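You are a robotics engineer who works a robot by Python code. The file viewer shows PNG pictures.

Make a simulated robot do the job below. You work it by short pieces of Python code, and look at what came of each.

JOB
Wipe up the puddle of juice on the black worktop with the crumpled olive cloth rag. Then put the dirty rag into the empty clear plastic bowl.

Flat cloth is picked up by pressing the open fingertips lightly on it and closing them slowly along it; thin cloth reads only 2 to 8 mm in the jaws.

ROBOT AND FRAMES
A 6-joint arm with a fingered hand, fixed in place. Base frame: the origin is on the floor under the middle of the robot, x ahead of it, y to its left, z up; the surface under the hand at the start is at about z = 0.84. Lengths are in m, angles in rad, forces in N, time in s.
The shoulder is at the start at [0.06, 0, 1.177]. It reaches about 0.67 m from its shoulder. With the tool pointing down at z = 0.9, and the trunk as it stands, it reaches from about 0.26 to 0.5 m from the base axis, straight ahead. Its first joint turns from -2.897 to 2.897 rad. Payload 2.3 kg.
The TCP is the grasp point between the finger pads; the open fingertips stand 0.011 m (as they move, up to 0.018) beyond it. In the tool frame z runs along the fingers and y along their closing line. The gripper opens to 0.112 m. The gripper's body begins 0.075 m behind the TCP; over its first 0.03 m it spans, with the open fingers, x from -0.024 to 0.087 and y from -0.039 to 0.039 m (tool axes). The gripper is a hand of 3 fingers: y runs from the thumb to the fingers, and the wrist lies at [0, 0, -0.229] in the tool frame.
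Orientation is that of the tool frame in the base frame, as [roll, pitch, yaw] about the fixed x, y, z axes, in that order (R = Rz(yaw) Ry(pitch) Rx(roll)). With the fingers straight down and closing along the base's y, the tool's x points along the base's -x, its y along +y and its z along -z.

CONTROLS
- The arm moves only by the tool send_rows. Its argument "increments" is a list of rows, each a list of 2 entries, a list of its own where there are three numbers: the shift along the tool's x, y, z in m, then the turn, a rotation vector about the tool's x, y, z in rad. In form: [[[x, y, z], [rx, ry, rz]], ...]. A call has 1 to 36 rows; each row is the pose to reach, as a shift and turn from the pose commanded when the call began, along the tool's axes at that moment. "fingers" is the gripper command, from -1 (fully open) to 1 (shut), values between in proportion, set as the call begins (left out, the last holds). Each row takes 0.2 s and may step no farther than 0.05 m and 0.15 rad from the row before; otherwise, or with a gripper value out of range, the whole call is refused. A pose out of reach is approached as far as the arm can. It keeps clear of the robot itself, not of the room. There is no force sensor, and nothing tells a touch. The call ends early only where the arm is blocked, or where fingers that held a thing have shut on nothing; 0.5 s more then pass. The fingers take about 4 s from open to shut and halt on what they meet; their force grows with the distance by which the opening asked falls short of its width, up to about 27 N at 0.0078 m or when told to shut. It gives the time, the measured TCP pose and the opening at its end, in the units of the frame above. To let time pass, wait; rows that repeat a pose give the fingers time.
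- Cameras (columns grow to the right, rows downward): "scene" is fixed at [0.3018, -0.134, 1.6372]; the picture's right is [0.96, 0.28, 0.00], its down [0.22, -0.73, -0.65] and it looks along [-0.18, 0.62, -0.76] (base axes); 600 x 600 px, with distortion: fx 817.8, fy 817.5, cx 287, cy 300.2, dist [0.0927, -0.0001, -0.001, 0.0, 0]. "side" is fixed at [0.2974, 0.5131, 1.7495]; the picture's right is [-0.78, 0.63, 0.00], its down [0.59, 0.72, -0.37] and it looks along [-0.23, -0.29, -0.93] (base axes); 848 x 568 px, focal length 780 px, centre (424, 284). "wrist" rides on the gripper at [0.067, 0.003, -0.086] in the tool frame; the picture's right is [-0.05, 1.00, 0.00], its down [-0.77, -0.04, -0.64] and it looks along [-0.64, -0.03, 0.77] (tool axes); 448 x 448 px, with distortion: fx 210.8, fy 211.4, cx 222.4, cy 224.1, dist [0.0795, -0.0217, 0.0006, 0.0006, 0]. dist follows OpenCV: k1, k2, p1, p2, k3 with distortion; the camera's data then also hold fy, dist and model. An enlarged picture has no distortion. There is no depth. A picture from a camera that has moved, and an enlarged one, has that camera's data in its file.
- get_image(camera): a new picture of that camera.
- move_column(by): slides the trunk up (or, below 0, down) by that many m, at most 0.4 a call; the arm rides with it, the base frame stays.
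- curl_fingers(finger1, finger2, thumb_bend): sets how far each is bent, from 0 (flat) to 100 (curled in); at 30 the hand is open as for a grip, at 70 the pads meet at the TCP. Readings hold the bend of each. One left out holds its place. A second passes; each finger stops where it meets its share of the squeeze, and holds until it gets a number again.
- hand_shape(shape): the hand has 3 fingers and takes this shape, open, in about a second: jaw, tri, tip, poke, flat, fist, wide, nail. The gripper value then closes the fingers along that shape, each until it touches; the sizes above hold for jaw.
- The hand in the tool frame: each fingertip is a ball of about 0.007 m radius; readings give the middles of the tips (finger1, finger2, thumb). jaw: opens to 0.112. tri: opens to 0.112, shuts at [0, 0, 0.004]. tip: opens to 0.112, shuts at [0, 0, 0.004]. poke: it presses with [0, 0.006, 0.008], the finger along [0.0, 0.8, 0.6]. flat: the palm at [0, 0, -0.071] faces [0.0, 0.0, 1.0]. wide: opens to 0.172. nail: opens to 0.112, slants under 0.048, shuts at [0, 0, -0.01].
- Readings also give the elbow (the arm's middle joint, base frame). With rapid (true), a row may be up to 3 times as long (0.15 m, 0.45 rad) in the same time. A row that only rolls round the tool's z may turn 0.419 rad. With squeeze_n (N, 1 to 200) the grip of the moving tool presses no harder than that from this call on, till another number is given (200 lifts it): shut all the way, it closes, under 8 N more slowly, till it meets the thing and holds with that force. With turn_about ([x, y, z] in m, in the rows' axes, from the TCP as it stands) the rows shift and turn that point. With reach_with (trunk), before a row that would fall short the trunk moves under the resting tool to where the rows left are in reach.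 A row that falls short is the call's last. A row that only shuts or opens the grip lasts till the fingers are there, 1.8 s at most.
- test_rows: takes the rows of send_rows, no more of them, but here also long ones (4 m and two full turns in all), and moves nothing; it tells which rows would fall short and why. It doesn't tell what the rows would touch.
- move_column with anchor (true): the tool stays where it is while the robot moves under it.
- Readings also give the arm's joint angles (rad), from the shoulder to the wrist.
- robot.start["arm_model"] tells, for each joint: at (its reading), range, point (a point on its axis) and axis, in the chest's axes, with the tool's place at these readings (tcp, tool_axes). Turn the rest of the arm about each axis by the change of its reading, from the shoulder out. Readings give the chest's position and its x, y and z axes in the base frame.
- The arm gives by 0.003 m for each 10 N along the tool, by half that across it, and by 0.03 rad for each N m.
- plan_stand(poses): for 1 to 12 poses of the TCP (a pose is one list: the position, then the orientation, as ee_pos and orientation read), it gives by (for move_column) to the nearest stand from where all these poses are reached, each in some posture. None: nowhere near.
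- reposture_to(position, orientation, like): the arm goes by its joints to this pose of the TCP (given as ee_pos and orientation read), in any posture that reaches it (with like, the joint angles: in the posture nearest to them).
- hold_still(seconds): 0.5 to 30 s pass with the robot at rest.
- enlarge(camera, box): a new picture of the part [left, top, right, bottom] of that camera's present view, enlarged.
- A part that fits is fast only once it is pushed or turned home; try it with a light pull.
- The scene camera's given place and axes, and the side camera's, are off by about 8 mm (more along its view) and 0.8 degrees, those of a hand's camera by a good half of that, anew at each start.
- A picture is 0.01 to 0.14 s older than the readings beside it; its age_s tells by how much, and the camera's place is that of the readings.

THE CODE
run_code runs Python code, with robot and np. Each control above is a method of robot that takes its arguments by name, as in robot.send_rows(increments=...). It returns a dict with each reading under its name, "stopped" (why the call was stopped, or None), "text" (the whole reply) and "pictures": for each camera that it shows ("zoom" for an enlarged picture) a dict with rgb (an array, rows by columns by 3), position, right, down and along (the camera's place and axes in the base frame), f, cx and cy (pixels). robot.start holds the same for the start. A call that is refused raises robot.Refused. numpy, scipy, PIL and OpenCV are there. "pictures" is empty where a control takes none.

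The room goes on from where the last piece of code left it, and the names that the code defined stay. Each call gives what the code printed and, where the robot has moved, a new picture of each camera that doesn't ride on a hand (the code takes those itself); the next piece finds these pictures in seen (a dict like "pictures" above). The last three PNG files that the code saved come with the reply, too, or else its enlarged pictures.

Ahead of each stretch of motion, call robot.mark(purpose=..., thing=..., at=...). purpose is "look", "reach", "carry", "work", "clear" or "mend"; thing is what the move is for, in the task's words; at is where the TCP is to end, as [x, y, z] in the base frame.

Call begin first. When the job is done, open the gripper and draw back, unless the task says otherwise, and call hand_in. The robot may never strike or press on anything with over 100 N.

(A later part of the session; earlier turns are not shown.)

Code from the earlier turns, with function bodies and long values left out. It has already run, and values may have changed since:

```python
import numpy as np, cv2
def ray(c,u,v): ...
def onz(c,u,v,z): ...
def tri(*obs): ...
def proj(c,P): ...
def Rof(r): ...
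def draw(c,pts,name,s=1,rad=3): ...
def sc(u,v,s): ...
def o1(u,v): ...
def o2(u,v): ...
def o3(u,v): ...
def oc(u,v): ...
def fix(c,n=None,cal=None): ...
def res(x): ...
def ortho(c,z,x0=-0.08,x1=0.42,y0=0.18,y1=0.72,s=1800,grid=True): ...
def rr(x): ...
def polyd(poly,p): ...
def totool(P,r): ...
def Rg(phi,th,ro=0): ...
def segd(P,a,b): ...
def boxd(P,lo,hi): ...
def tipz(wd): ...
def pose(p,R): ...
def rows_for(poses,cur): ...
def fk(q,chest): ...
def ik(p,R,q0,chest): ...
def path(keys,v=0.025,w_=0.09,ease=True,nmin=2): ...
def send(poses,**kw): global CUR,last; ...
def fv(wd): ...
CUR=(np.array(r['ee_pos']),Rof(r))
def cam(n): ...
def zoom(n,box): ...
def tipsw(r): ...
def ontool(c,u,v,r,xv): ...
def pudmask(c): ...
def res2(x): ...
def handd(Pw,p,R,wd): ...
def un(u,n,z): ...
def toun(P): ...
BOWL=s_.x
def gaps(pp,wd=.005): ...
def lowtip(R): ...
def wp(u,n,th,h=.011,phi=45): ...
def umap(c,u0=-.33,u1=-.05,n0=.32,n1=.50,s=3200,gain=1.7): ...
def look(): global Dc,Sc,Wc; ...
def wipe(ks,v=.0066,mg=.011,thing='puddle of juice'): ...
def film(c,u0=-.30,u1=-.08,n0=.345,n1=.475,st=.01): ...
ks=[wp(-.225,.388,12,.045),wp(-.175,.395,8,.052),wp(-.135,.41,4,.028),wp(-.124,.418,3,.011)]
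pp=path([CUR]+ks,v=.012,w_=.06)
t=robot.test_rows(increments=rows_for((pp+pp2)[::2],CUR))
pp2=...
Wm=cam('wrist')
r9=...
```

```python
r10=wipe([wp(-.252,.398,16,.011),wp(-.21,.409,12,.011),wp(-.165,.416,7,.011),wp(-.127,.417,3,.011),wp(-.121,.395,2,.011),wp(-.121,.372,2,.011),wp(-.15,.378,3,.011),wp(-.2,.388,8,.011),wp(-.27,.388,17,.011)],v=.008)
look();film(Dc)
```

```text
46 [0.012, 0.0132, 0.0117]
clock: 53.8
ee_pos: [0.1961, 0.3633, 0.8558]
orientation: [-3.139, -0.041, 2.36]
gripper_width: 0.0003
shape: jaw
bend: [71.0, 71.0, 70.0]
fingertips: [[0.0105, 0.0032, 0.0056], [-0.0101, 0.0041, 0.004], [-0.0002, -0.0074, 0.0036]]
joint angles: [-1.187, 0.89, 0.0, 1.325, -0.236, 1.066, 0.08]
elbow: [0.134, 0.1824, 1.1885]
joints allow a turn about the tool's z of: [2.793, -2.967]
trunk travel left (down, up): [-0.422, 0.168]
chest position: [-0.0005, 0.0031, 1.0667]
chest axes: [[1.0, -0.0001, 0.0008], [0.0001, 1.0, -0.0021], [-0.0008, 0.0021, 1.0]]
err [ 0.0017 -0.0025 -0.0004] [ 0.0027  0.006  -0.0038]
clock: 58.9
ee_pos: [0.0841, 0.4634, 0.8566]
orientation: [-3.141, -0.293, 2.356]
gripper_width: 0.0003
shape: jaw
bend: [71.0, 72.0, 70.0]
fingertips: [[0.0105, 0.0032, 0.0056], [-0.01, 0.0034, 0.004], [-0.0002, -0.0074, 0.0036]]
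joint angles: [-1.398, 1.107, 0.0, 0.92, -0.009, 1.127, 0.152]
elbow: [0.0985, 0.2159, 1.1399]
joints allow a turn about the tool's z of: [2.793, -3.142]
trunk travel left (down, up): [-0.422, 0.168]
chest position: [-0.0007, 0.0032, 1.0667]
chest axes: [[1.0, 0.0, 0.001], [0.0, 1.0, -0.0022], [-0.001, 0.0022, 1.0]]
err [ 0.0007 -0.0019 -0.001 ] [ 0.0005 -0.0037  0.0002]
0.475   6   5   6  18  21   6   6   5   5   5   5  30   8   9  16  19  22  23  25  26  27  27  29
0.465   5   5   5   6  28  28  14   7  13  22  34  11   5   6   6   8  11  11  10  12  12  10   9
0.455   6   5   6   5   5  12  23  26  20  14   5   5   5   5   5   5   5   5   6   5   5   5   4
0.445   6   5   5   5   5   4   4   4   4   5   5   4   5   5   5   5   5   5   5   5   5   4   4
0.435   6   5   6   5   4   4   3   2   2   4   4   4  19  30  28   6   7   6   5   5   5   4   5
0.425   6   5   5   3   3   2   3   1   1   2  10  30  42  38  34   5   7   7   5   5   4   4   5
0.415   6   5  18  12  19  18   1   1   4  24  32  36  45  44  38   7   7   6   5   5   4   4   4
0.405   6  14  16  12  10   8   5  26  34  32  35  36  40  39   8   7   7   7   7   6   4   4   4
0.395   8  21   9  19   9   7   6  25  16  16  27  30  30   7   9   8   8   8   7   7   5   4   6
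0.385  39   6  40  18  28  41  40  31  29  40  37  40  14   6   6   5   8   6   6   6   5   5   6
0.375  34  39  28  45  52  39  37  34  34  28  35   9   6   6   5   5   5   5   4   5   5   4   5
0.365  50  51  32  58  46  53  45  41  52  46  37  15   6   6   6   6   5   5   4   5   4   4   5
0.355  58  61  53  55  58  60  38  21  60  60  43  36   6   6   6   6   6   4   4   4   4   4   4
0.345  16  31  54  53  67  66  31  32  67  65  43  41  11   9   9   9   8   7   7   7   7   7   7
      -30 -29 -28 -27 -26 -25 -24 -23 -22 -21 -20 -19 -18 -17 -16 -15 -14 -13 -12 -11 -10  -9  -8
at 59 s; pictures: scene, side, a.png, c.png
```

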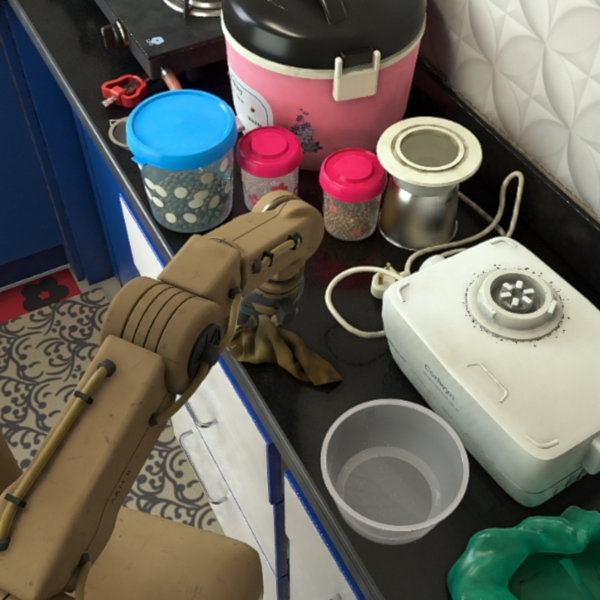

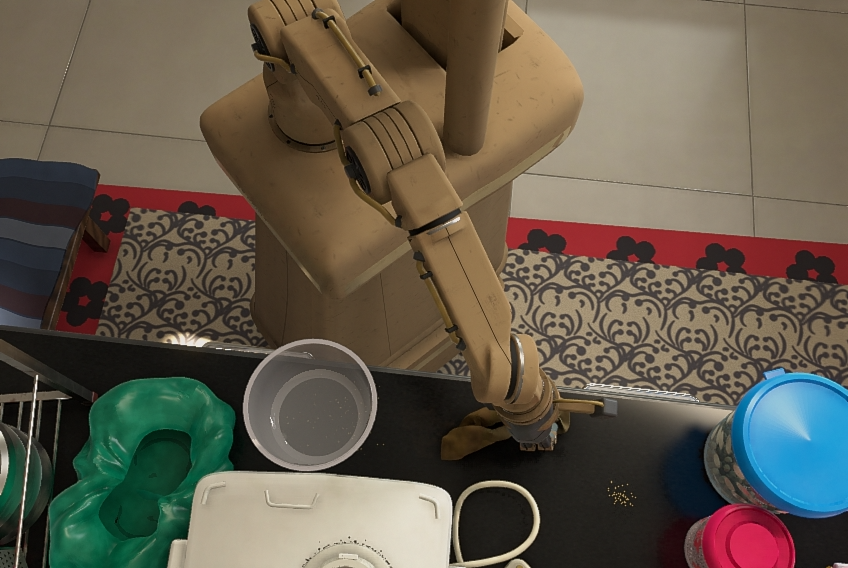

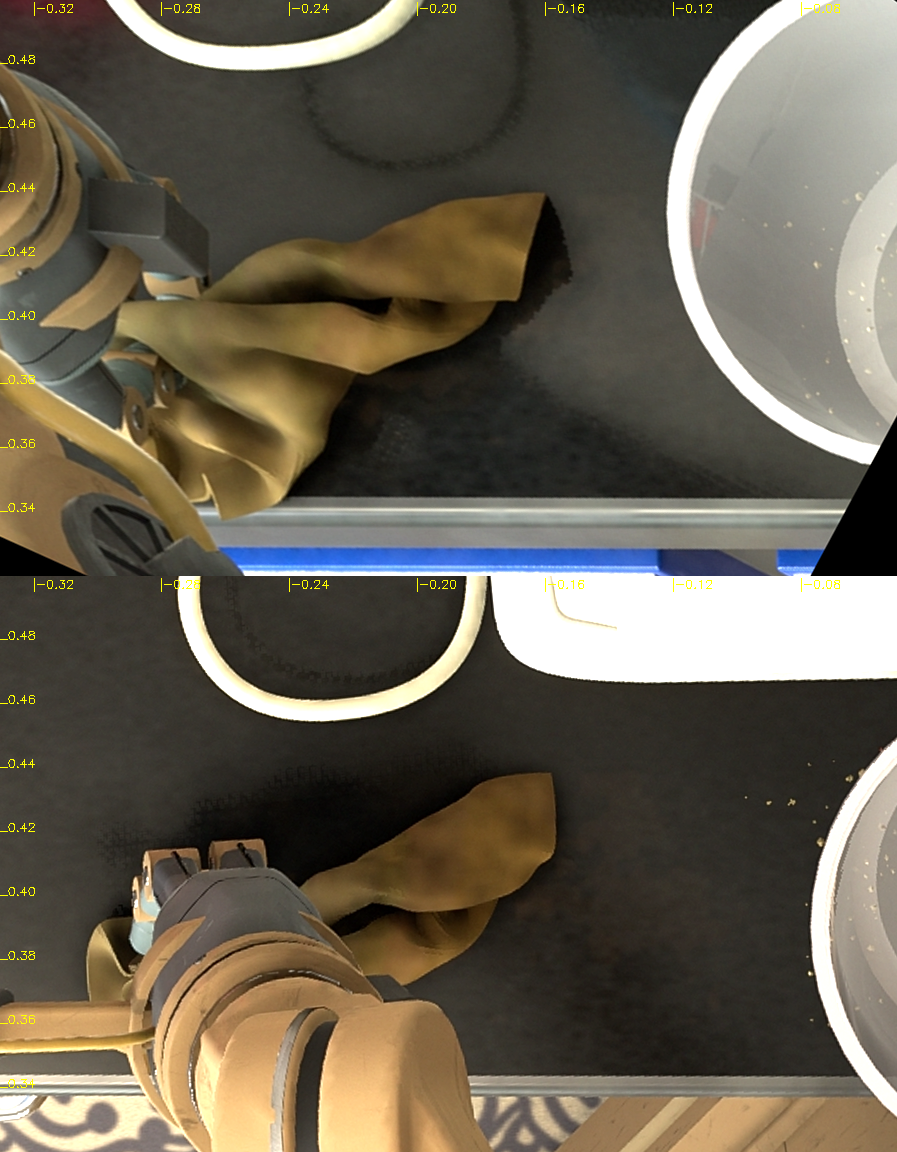

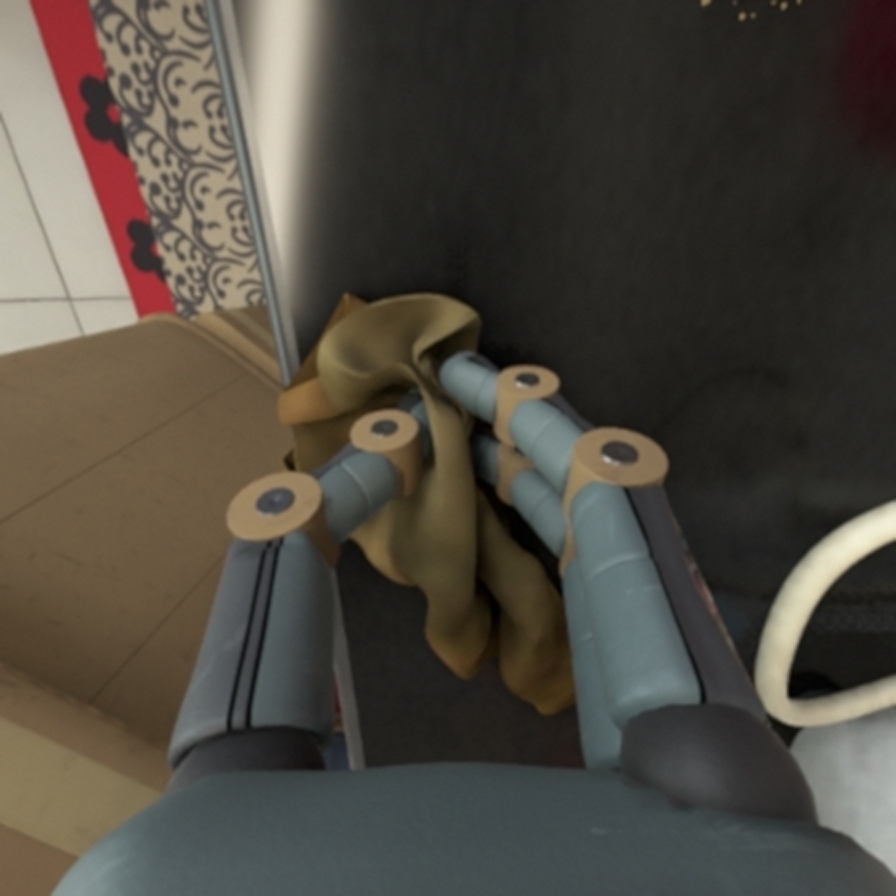

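```python
r11=wipe([wp(-.225,.38,12,.011),wp(-.17,.39,6,.011),wp(-.122,.392,2,.011),wp(-.126,.416,3,.011),wp(-.15,.413,4,.011),wp(-.162,.398,4,.011)],v=.007)
look();film(Dc)
```

```text
34 [0.0295, 0.0166, 0.0135]
clock: 66.0
ee_pos: [0.1681, 0.3951, 0.8556]
orientation: [3.139, -0.069, 2.355]
gripper_width: 0.0003
shape: jaw
bend: [71.0, 71.0, 70.0]
fingertips: [[0.0105, 0.0032, 0.0056], [-0.0096, 0.0043, 0.0045], [-0.0002, -0.0074, 0.0036]]
joint angles: [-1.264, 0.969, 0.0, 1.168, -0.236, 1.141, 0.129]
elbow: [0.125, 0.1955, 1.1732]
joints allow a turn about the tool's z of: [2.793, -3.142]
trunk travel left (down, up): [-0.422, 0.168]
chest position: [-0.0005, 0.003, 1.0667]
chest axes: [[1.0, 0.0, 0.0008], [0.0, 1.0, -0.002], [-0.0008, 0.002, 1.0]]
err [ 0.0012 -0.0009 -0.0003] [-0.0027 -0.0008  0.0012]
0.475   6   6   6  17  22   6   6   6   5   5   5  33   8   9  17  21  23  22  22  21  22  21  22
0.465   6   6   6   7  25  28  15   8  14  24  38  12   5   5   5   6  37  32  30  10   8   7   7
0.455   6   6   5   5   7  11  21  26  22  14   5   5   5   4   4   4  15  40  33  24   5   5   5
0.445   6   6   6   6   6   6   6   6   6   5   5   5   5   4   3   3   6  33  31  30   9   5   5
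0.435   6   6   5   6   6   6   5   6   5   5   5   5   5   3   2   2   1  30  30  23  20   5   5
0.425   6   6   6   6   6   6   6   5   4   4   5   5   6  15   8  16  14  29  26  20  34  10   5
0.415   7   6   6   6   6   5   6   6   5   5   6   5  10   8   8   7   7  32  16  32  37  14   5
0.405   7   7   7   7   6   6   6   6   6   6   6   8  13  19   6   7   6  18  21  31  29   7   5
0.395   7   7   7   7   7   6   6   6   6   6   6  33  37  29  45  38  37  26  30  24   5   5   6
0.385   7   7   7   7   7   9  10  13  17  15  12  34  37  50  40  39  38  32  30  15   5   5   5
0.375   8   7   8   7   6   3  25  45  62  61  60  49  61  53  43  35  53  55  43  20   6   4   5
0.365   9   9   8   8   7   4  17  29  30  31  31  47  63  59  33  40  60  56  45  42   8   4   5
0.355  10   9   9   9   9   8   8   8   8   8   7  22  69  52  23  68  69  56  43  41  18   4   4
0.345  16  16  16  15  15  14  14  14  13  13  12  27  73  54  17  73  72  56  50  44  30   7   7
      -30 -29 -28 -27 -26 -25 -24 -23 -22 -21 -20 -19 -18 -17 -16 -15 -14 -13 -12 -11 -10  -9  -8
at 66 s; pictures: scene, side, a.png, c.png
```

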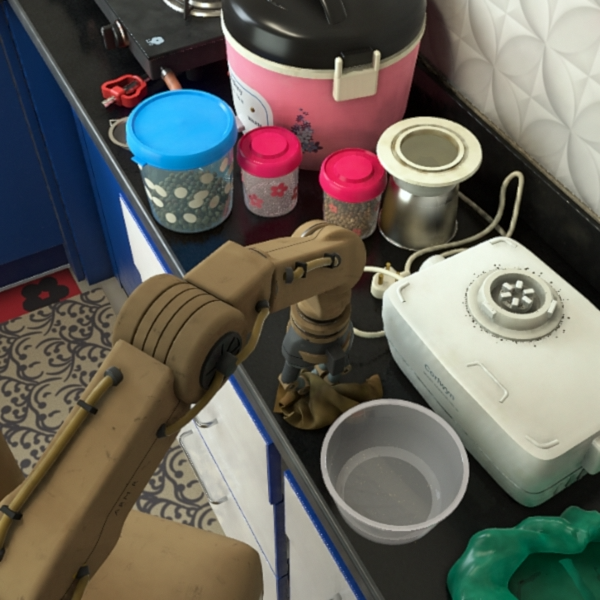

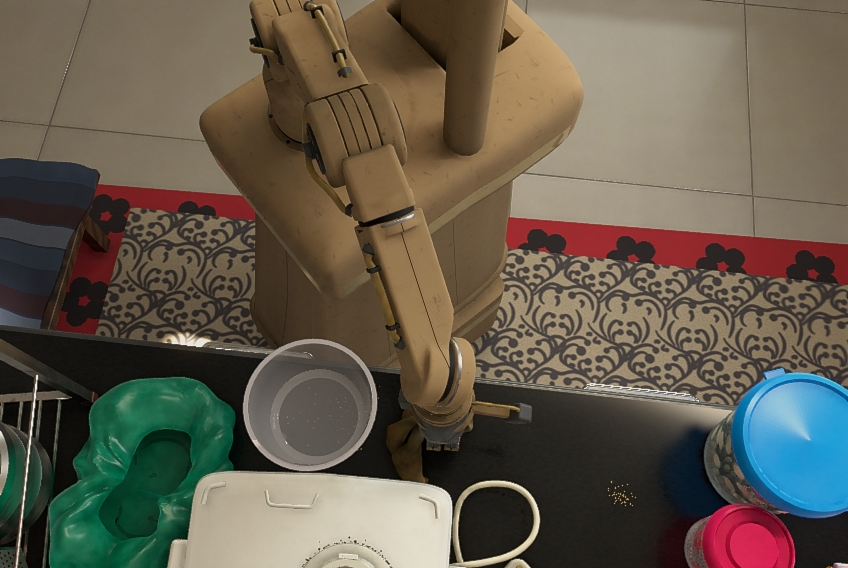

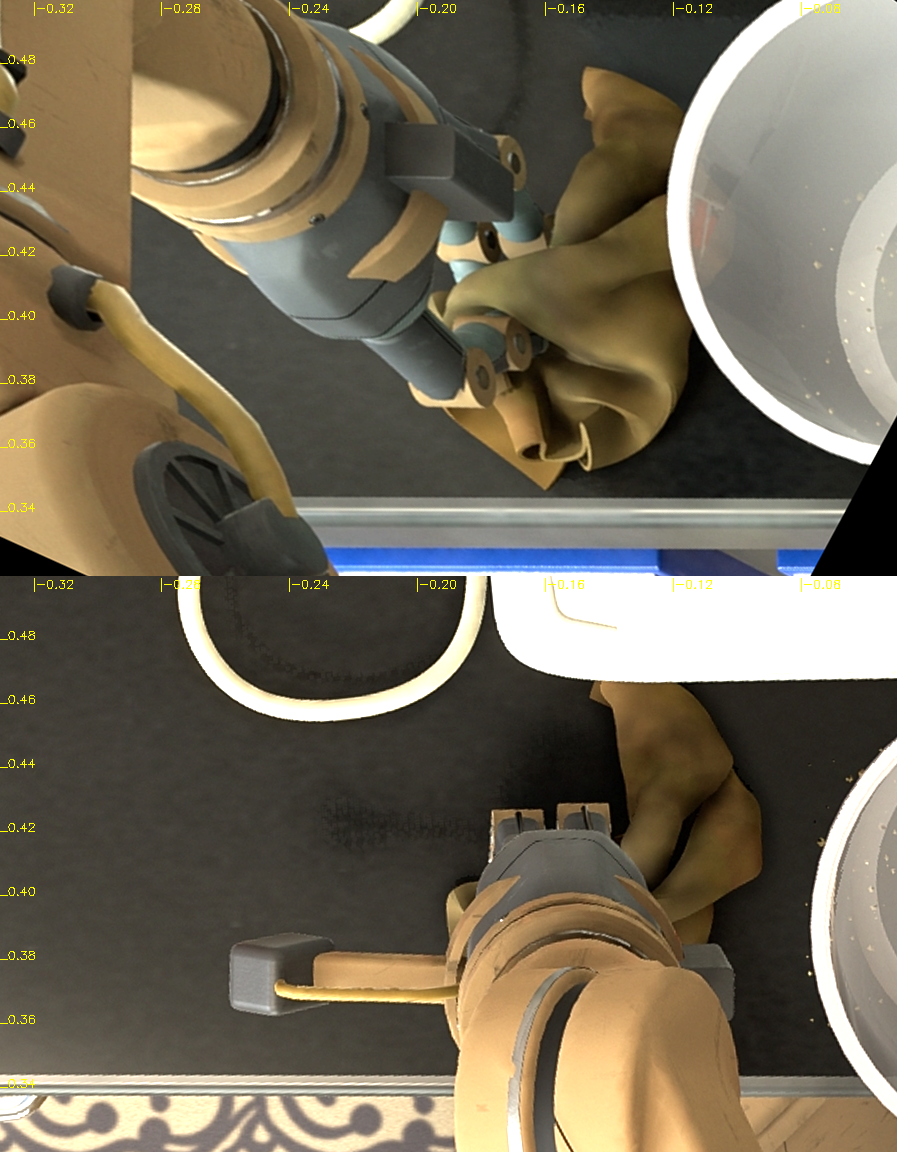

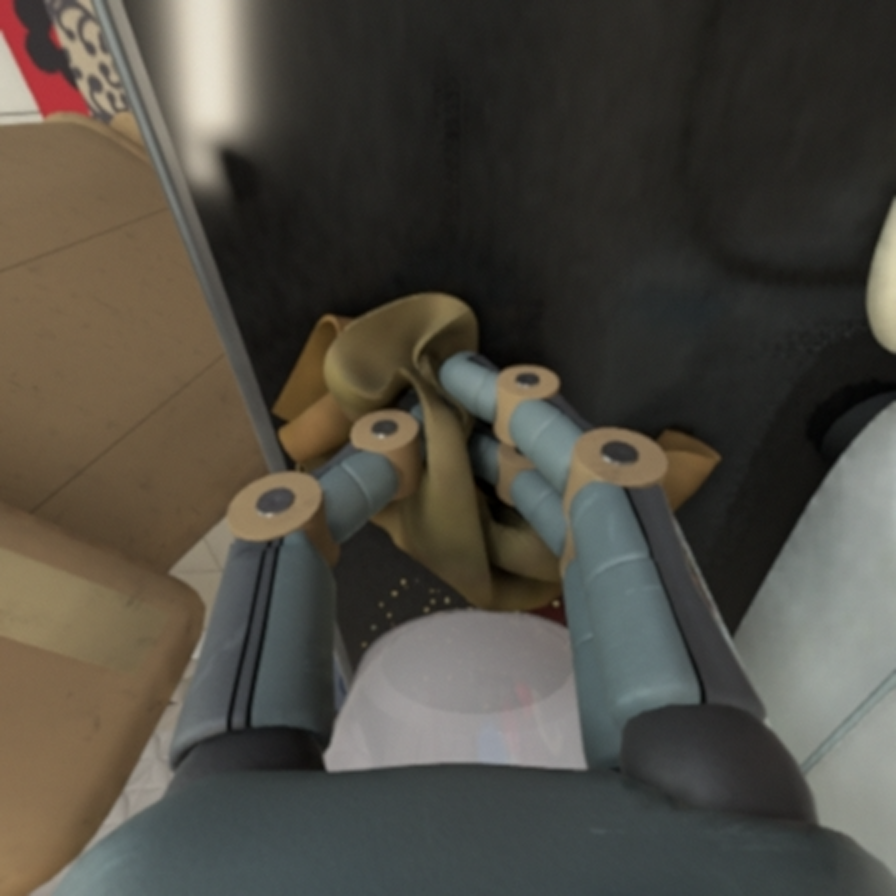

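```python
bu,bn,_=toun([BOWL[0],BOWL[1],0]);print(bu,bn)
RB=Rg(45,15)
ks=[CUR,(un(-.16,.397,.94),Rg(45,9)),(un(-.135,.398,1.03),Rg(45,15)),(un(-.08,.401,1.058),RB),(un(bu-.016,bn,1.058),RB)]
pp=path(ks,v=.02);print(len(pp),gaps(pp))
t=robot.test_rows(increments=rows_for(pp,CUR));print(t['text'])
if t['text'].startswith('every'):
    robot.mark(purpose='carry',thing='dirty rag into the clear plastic bowl',at=[float(a) for a in un(bu-.01,bn,.90)])
    r12=send(pp)
    Wc=cam('wrist');Dc=zoom('side',[200,300,600,568]);Sc=zoom('scene',[220,260,520,560])
    draw(Sc,[],'a.png',1.5);draw(Dc,[],'b.png',1.5);draw(Wc,[],'c.png',2);film(Dc)
```

```text
-0.0104848502479225 0.40484062126358183
17 [0.0397, 0.0401, 0.0332]
every row is in reach
fingertips at the last pose, as now bent (base frame): [[0.263, 0.313, 1.053], [0.277, 0.3, 1.05], [0.263, 0.299, 1.053]]
clock: 69.8
ee_pos: [0.2697, 0.3023, 1.0569]
orientation: [3.141, -0.264, 2.354]
gripper_width: 0.0003
shape: jaw
bend: [71.0, 72.0, 70.0]
fingertips: [[0.0105, 0.0032, 0.0056], [-0.0108, 0.003, 0.0039], [-0.0002, -0.0074, 0.0036]]
joint angles: [-0.794, 0.581, 0.0, 0.962, -0.367, 1.944, -0.616]
elbow: [0.1694, 0.1059, 1.243]
joints allow a turn about the tool's z of: [3.491, -2.269]
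trunk travel left (down, up): [-0.422, 0.168]
chest position: [-0.0009, 0.0011, 1.0667]
chest axes: [[1.0, 0.0, 0.0004], [0.0, 1.0, -0.0019], [-0.0004, 0.0019, 1.0]]
err [ 0.0022 -0.0027 -0.0011] [-0.0012  0.0022  0.0021]
0.475   6   6   6  17  23   6   6   5   6   6   6  35   9   9  13  17  18  19  19  20  20  20  21
0.465   6   6   6   7  23  29  14  10  13  23  38  15   5   6   6   8   9   9   9  10   9   8   9
0.455   6   6   6   6   7  10  22  26  21  14   6   5   5   5   5   5   6   6   5   6   5   5   5
0.445   6   6   6   6   6   6   6   6   6   6   6   6   5   5   5   5   5   5   5   5   5   5   5
0.435   7   6   6   6   6   6   6   6   6   6   6   5   6   5   5   5   5   5   5   5   5   4   5
0.425   6   6   6   6   6   6   6   6   6   6   6   5   6   5   5   5   5   5   4   5   4   5   5
0.415   6   6   6   6   6   6   6   6   6   6   6   6   5   5   5   5   5   5   5   5   5   4   4
0.405   6   7   7   7   6   6   6   6   6   6   6   5   5   6   5   5   5   5   4   5   4   5   4
0.395   7   7   7   7   7   7   6   7   7   6   6   6   5   6   6   5   5   5   4   4   5   4   6
0.385   7   7   7   7   7   7   7   7   6   7   6   6   6   6   6   5   5   5   5   4   5   5   5
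0.375   8   7   7   8   7   8   7   7   7   7   6   6   6   6   6   5   5   5   5   5   4   4   5
0.365   8   8   8   8   8   8   8   7   7   7   7   6   6   6   6   5   5   5   5   5   5   5   4
0.355  10  10   9   9   8   9   9   8   7   7   7   7   6   5   6   5   5   5   5   5   4   4   5
0.345  16  16  16  15  15  14  15  14  14  13  13  12  11   9   9   8   8   8   7   7   7   7   7
      -30 -29 -28 -27 -26 -25 -24 -23 -22 -21 -20 -19 -18 -17 -16 -15 -14 -13 -12 -11 -10  -9  -8
at 70 s; pictures: scene, side, a.png, b.png, c.png
```

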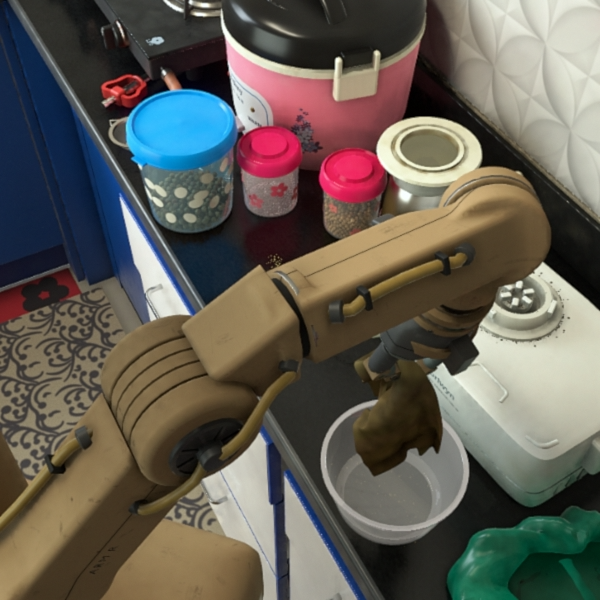

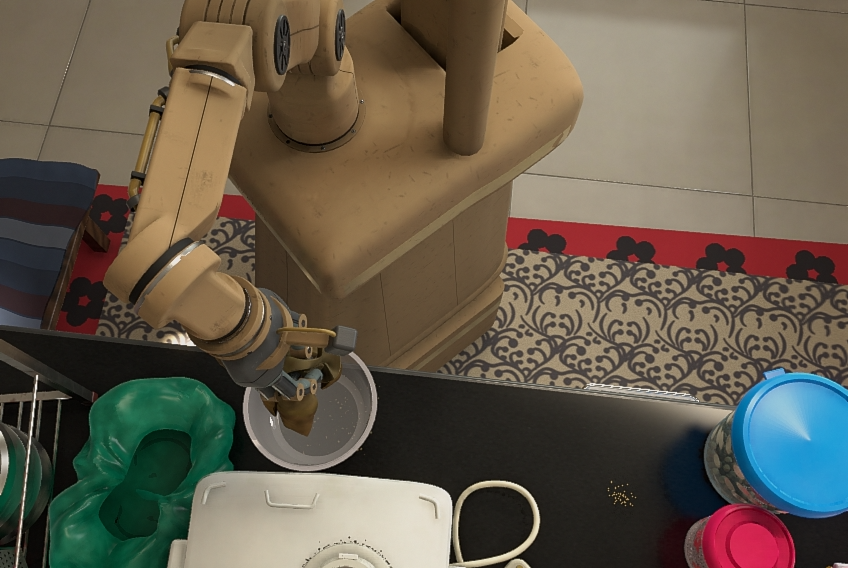

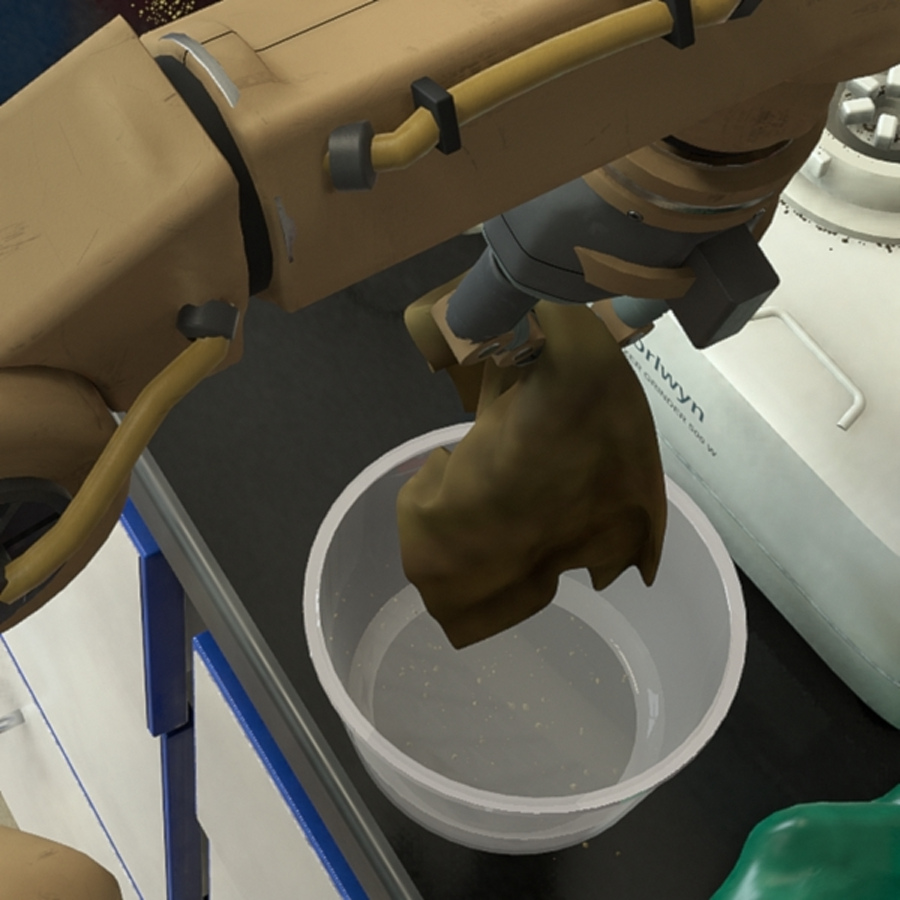

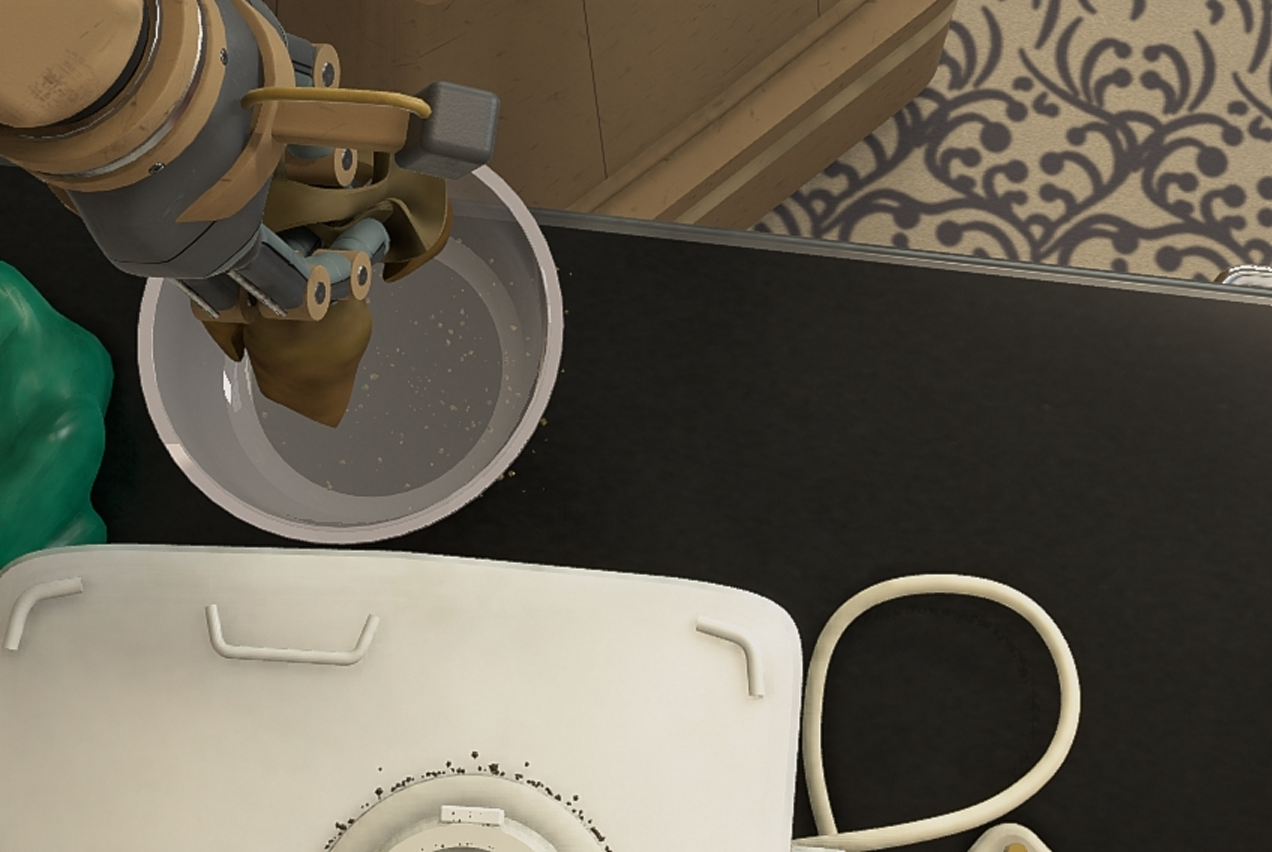

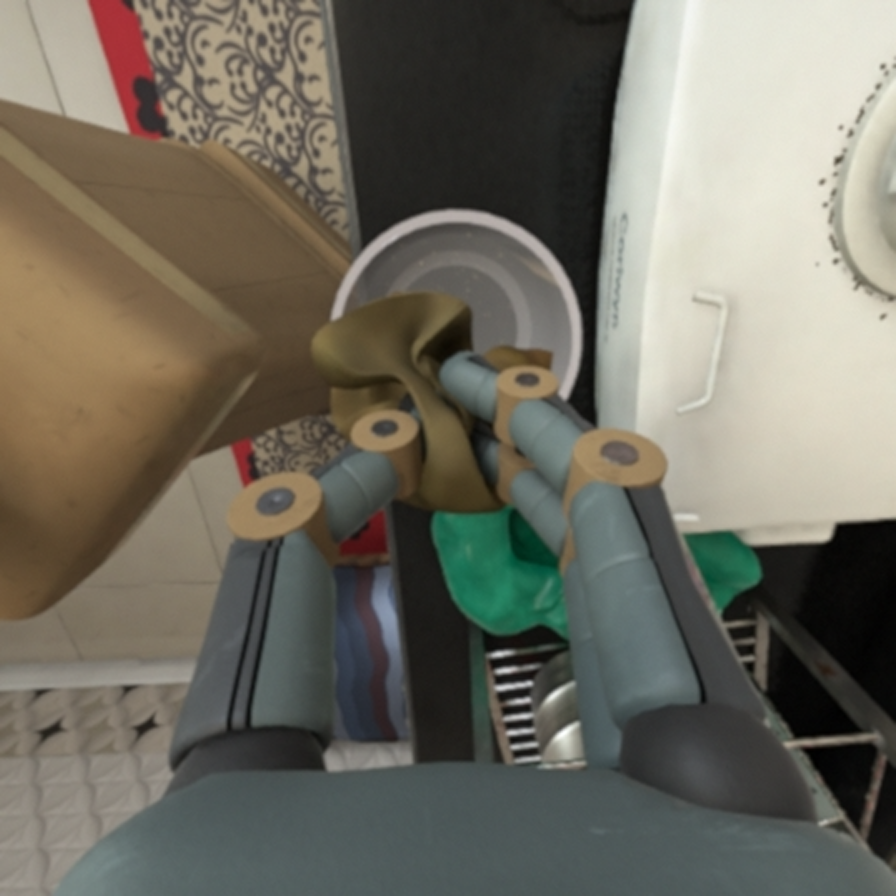

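```python
def rel(P): return toun(P)-[bu,bn,0]
t=tri((fix(Dc),*sc(335,427,1.5)),(fix(Wc),*sc(551,352,2)));print(rel(t[0]),t[1])
t=tri((fix(Dc),*sc(240,360,1.5)),(fix(Sc),*sc(650,587,1.5)));print(rel(t[0]),t[1])
for uv in [(458,648),(405,575),(398,495),(442,447),(555,598)]:
    print(uv)
    for z in (.94,.96,.98,1.0,1.02):
        P=onz(fix(Sc),*sc(*uv,1.5),z);print('  ',rel(P),'dist',round(np.linalg.norm(P-r12['ee_pos']),3),(proj(fix(Dc),P)[0]*1.5).round(),(proj(fix(Wc),P)[0]*2).round())
print(rel(r12['ee_pos']))
draw(zoom('wrist',[140,100,320,280]),[],'c.png',2)
```

```text
[-0.0116  0.0437  0.9721] [0.0019, 0.0019]
[0.0287 0.0227 0.9504] [0.0011, 0.0011]
(458, 648)
   [ 0.0146 -0.0368  0.94  ] dist 0.125 [315. 198.] [384. 399.]
   [ 0.0231 -0.0438  0.96  ] dist 0.112 [285. 158.] [366. 428.]
   [ 0.0316 -0.0509  0.98  ] dist 0.102 [253. 118.] [346. 462.]
   [ 0.0401 -0.0579  1.    ] dist 0.097 [219.  75.] [322. 500.]
   [ 0.0486 -0.065   1.02  ] dist 0.096 [185.  31.] [294. 546.]
(405, 575)
   [-0.0153 -0.0379  0.94  ] dist 0.123 [404. 204.] [375. 343.]
   [-0.006  -0.0449  0.96  ] dist 0.107 [372. 165.] [356. 371.]
   [ 0.0034 -0.0519  0.98  ] dist 0.094 [339. 124.] [334. 404.]
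   [ 0.0127 -0.0589  1.    ] dist 0.085 [305.  81.] [308. 443.]
   [ 0.0221 -0.0659  1.02  ] dist 0.083 [270.  37.] [277. 488.]
(398, 495)
   [-0.0418 -0.0245  0.94  ] dist 0.123 [476. 251.] [396. 285.]
   [-0.0317 -0.0319  0.96  ] dist 0.104 [444. 211.] [377. 313.]
   [-0.0215 -0.0393  0.98  ] dist 0.087 [410. 170.] [354. 346.]
   [-0.0114 -0.0467  1.    ] dist 0.073 [375. 126.] [328. 384.]
   [-0.0013 -0.0541  1.02  ] dist 0.066 [338.  81.] [297. 428.]
(442, 447)
   [-0.0507 -0.0021  0.94  ] dist 0.123 [493. 320.] [442. 262.]
   [-0.0403 -0.0102  0.96  ] dist 0.101 [460. 279.] [424. 290.]
   [-0.0299 -0.0182  0.98  ] dist 0.081 [426. 236.] [403. 323.]
   [-0.0196 -0.0263  1.    ] dist 0.063 [390. 192.] [379. 360.]
   [-0.0092 -0.0343  1.02  ] dist 0.05 [353. 145.] [350. 405.]
(555, 598)
   [ 0.0142 -0.0005  0.94  ] dist 0.12 [298. 304.] [451. 396.]
   [ 0.0227 -0.0086  0.96  ] dist 0.103 [267. 263.] [436. 425.]
   [ 0.0312 -0.0167  0.98  ] dist 0.09 [235. 220.] [418. 458.]
   [ 0.0397 -0.0248  1.    ] dist 0.081 [201. 176.] [398. 496.]
   [ 0.0482 -0.0329  1.02  ] dist 0.078 [166. 130.] [374. 542.]
[-0.0126 -0.0004  1.0569]
at 71 s; pictures: c.png
```

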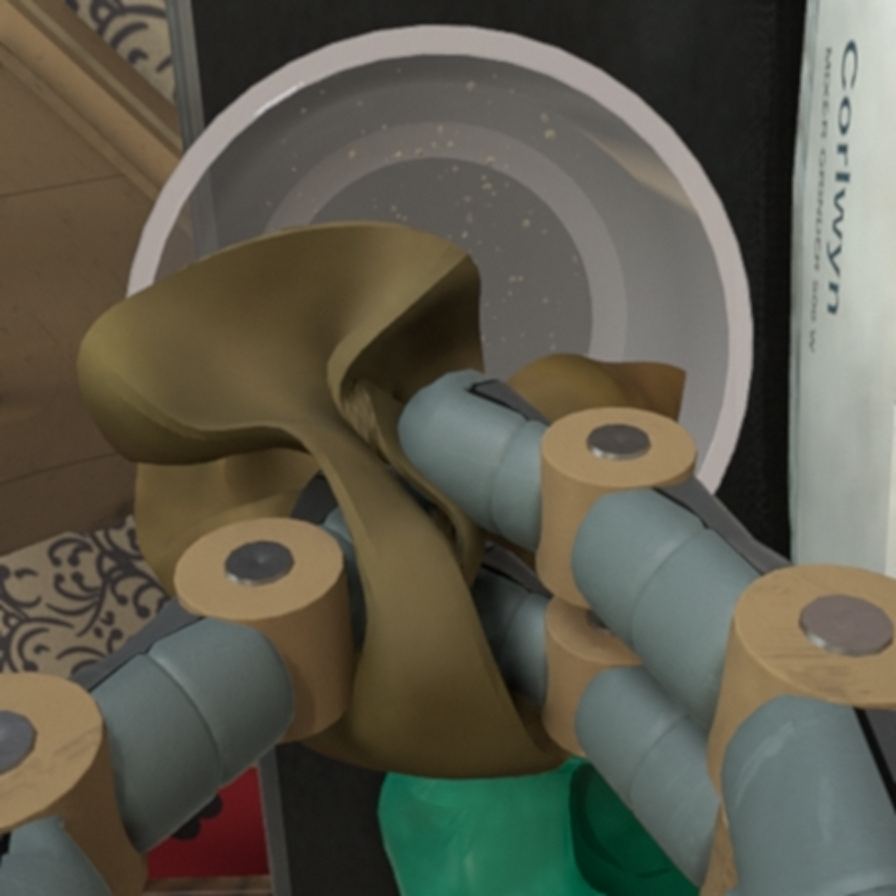

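```python
RD=Rg(45,8);PD=un(bu-.009,bn+.001,.892)
pp=path([CUR,(un(bu-.018,bn+.003,1.015),RB),(un(bu-.015,bn+.003,.945),Rg(45,13)),(PD,RD)],v=.014)
print(gaps(pp),[gaps([(PD,RD)],wd) for wd in (.04,.055,.07)])
robot.mark(purpose='carry',thing='dirty rag into the clear plastic bowl',at=[float(a) for a in PD])
r13=send(pp)
def look2():
    global Wc,Dc,Sc
    Wc=cam('wrist');Dc=zoom('side',[170,300,470,501]);Sc=zoom('scene',[280,330,510,560])
    draw(Sc,[],'a.png',1.5);draw(Dc,[],'b.png',1.2);draw(Wc,[],'c.png',2)
look2()
```

```text
[0.1426, 0.0231, 0.0237] [[0.1426, 0.0179, 0.0195], [0.1426, 0.0154, 0.0169], [0.1426, 0.0106, 0.0143]]
clock: 73.8
ee_pos: [0.2752, 0.2973, 0.8916]
orientation: [-3.139, -0.144, 2.357]
gripper_width: 0.0003
shape: jaw
bend: [71.0, 71.0, 70.0]
fingertips: [[0.0105, 0.0032, 0.0056], [-0.01, 0.0037, 0.0045], [-0.0002, -0.0074, 0.0036]]
joint angles: [-0.853, 0.73, 0.0, 1.473, -0.119, 1.098, -0.333]
elbow: [0.1765, 0.128, 1.2187]
joints allow a turn about the tool's z of: [3.316, -2.618]
trunk travel left (down, up): [-0.422, 0.168]
chest position: [-0.001, 0.0011, 1.0667]
chest axes: [[1.0, 0.0, 0.0005], [0.0, 1.0, -0.002], [-0.0005, 0.002, 1.0]]
err [ 0.002  -0.0035 -0.0004] [ 0.0027  0.0044 -0.0008]
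at 74 s; pictures: scene, side, a.png, b.png, c.png
```

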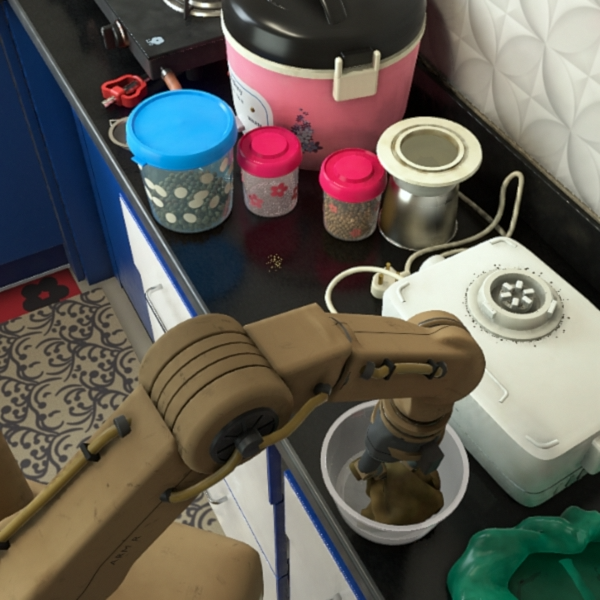

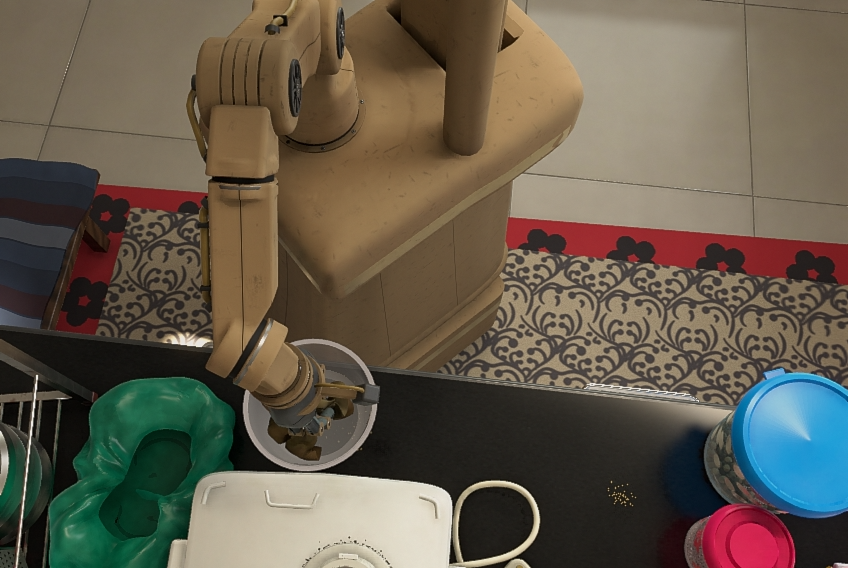

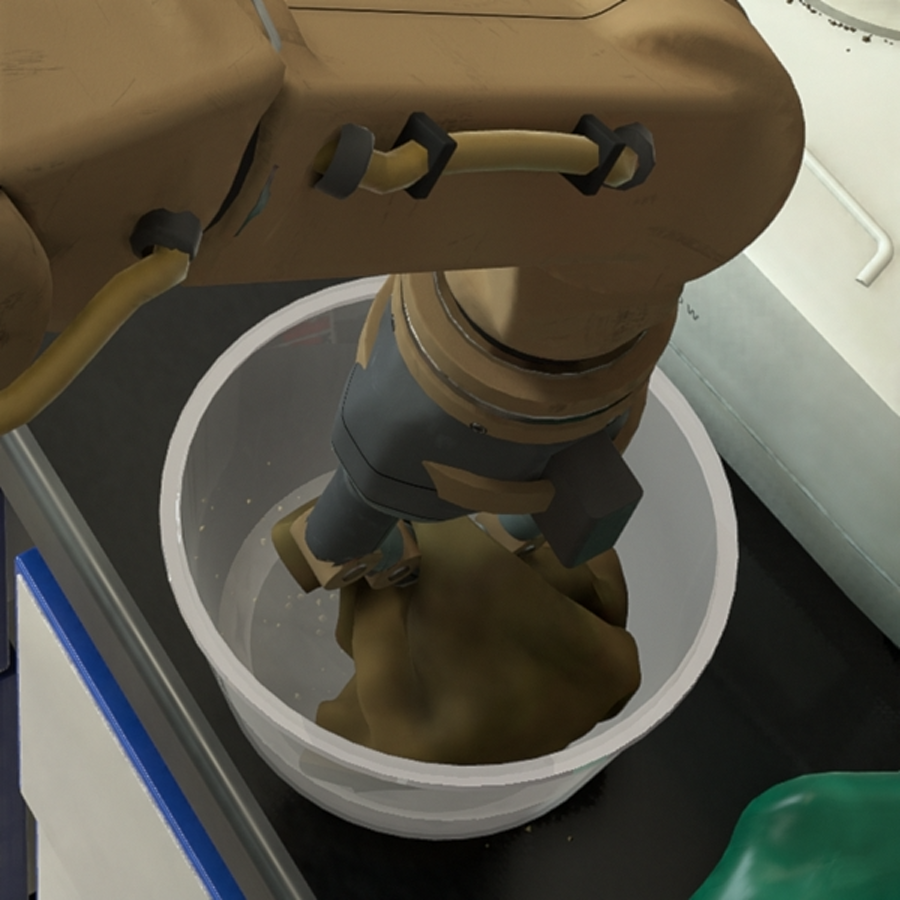

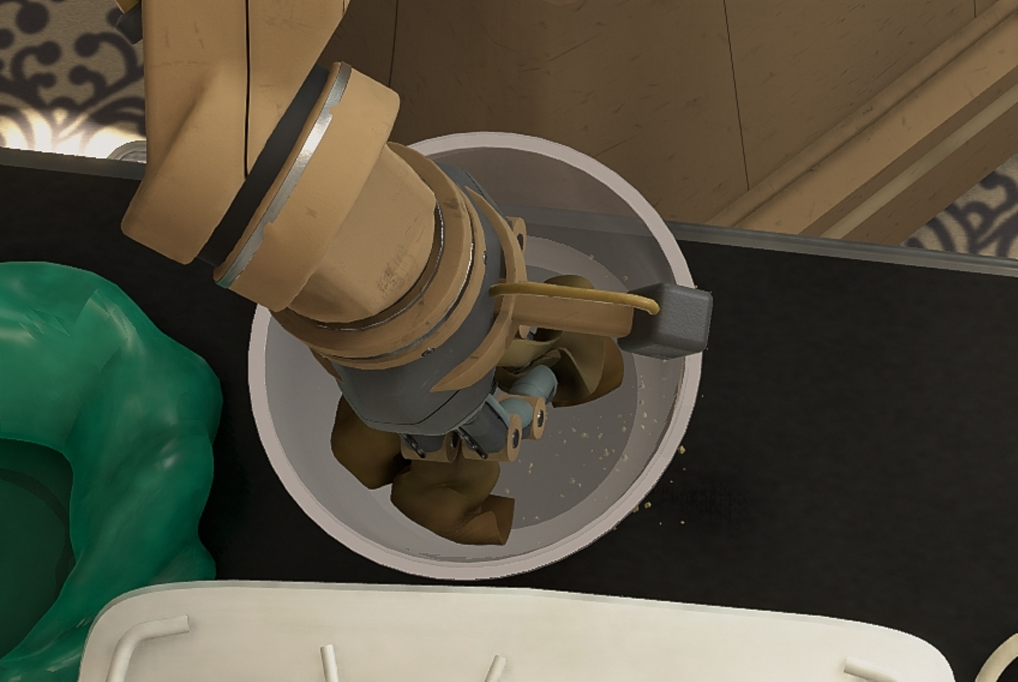

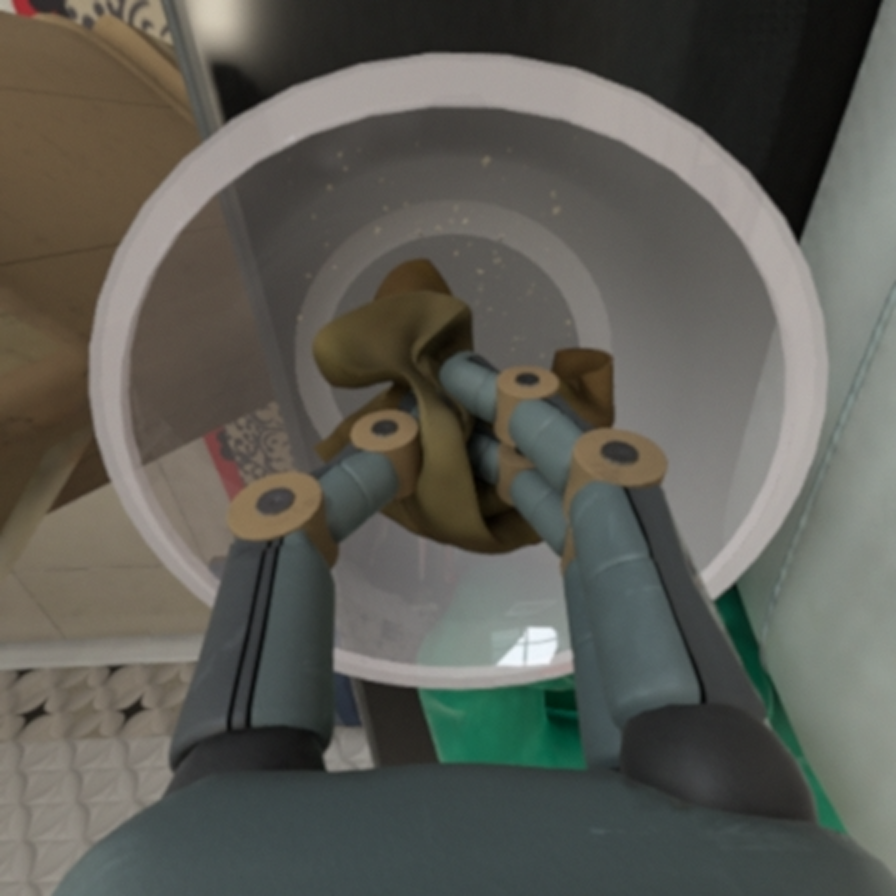

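```python
PE=un(bu-.01,bn-.05,1.06)
robot.mark(purpose='clear',thing='dirty rag in the clear plastic bowl',at=[float(a) for a in PE])
r14=send([CUR],fingers=fv(.062));look2()
```

```text
clock: 74.8
ee_pos: [0.2751, 0.2975, 0.8919]
orientation: [-3.139, -0.144, 2.357]
gripper_width: 0.0621
shape: jaw
bend: [48.0, 48.0, 48.0]
fingertips: [[0.0092, 0.0375, 0.0039], [-0.0102, 0.0388, 0.004], [-0.0003, -0.0386, 0.0045]]
joint angles: [-0.853, 0.73, 0.0, 1.471, -0.119, 1.1, -0.333]
elbow: [0.1765, 0.128, 1.2187]
joints allow a turn about the tool's z of: [3.316, -2.618]
trunk travel left (down, up): [-0.422, 0.168]
chest position: [-0.001, 0.0011, 1.0667]
chest axes: [[1.0, 0.0, 0.0005], [0.0, 1.0, -0.002], [-0.0005, 0.002, 1.0]]
err [ 0.0019 -0.0033 -0.0001] [ 0.0027  0.0044 -0.0008]
at 75 s; pictures: scene, side, a.png, b.png, c.png
```

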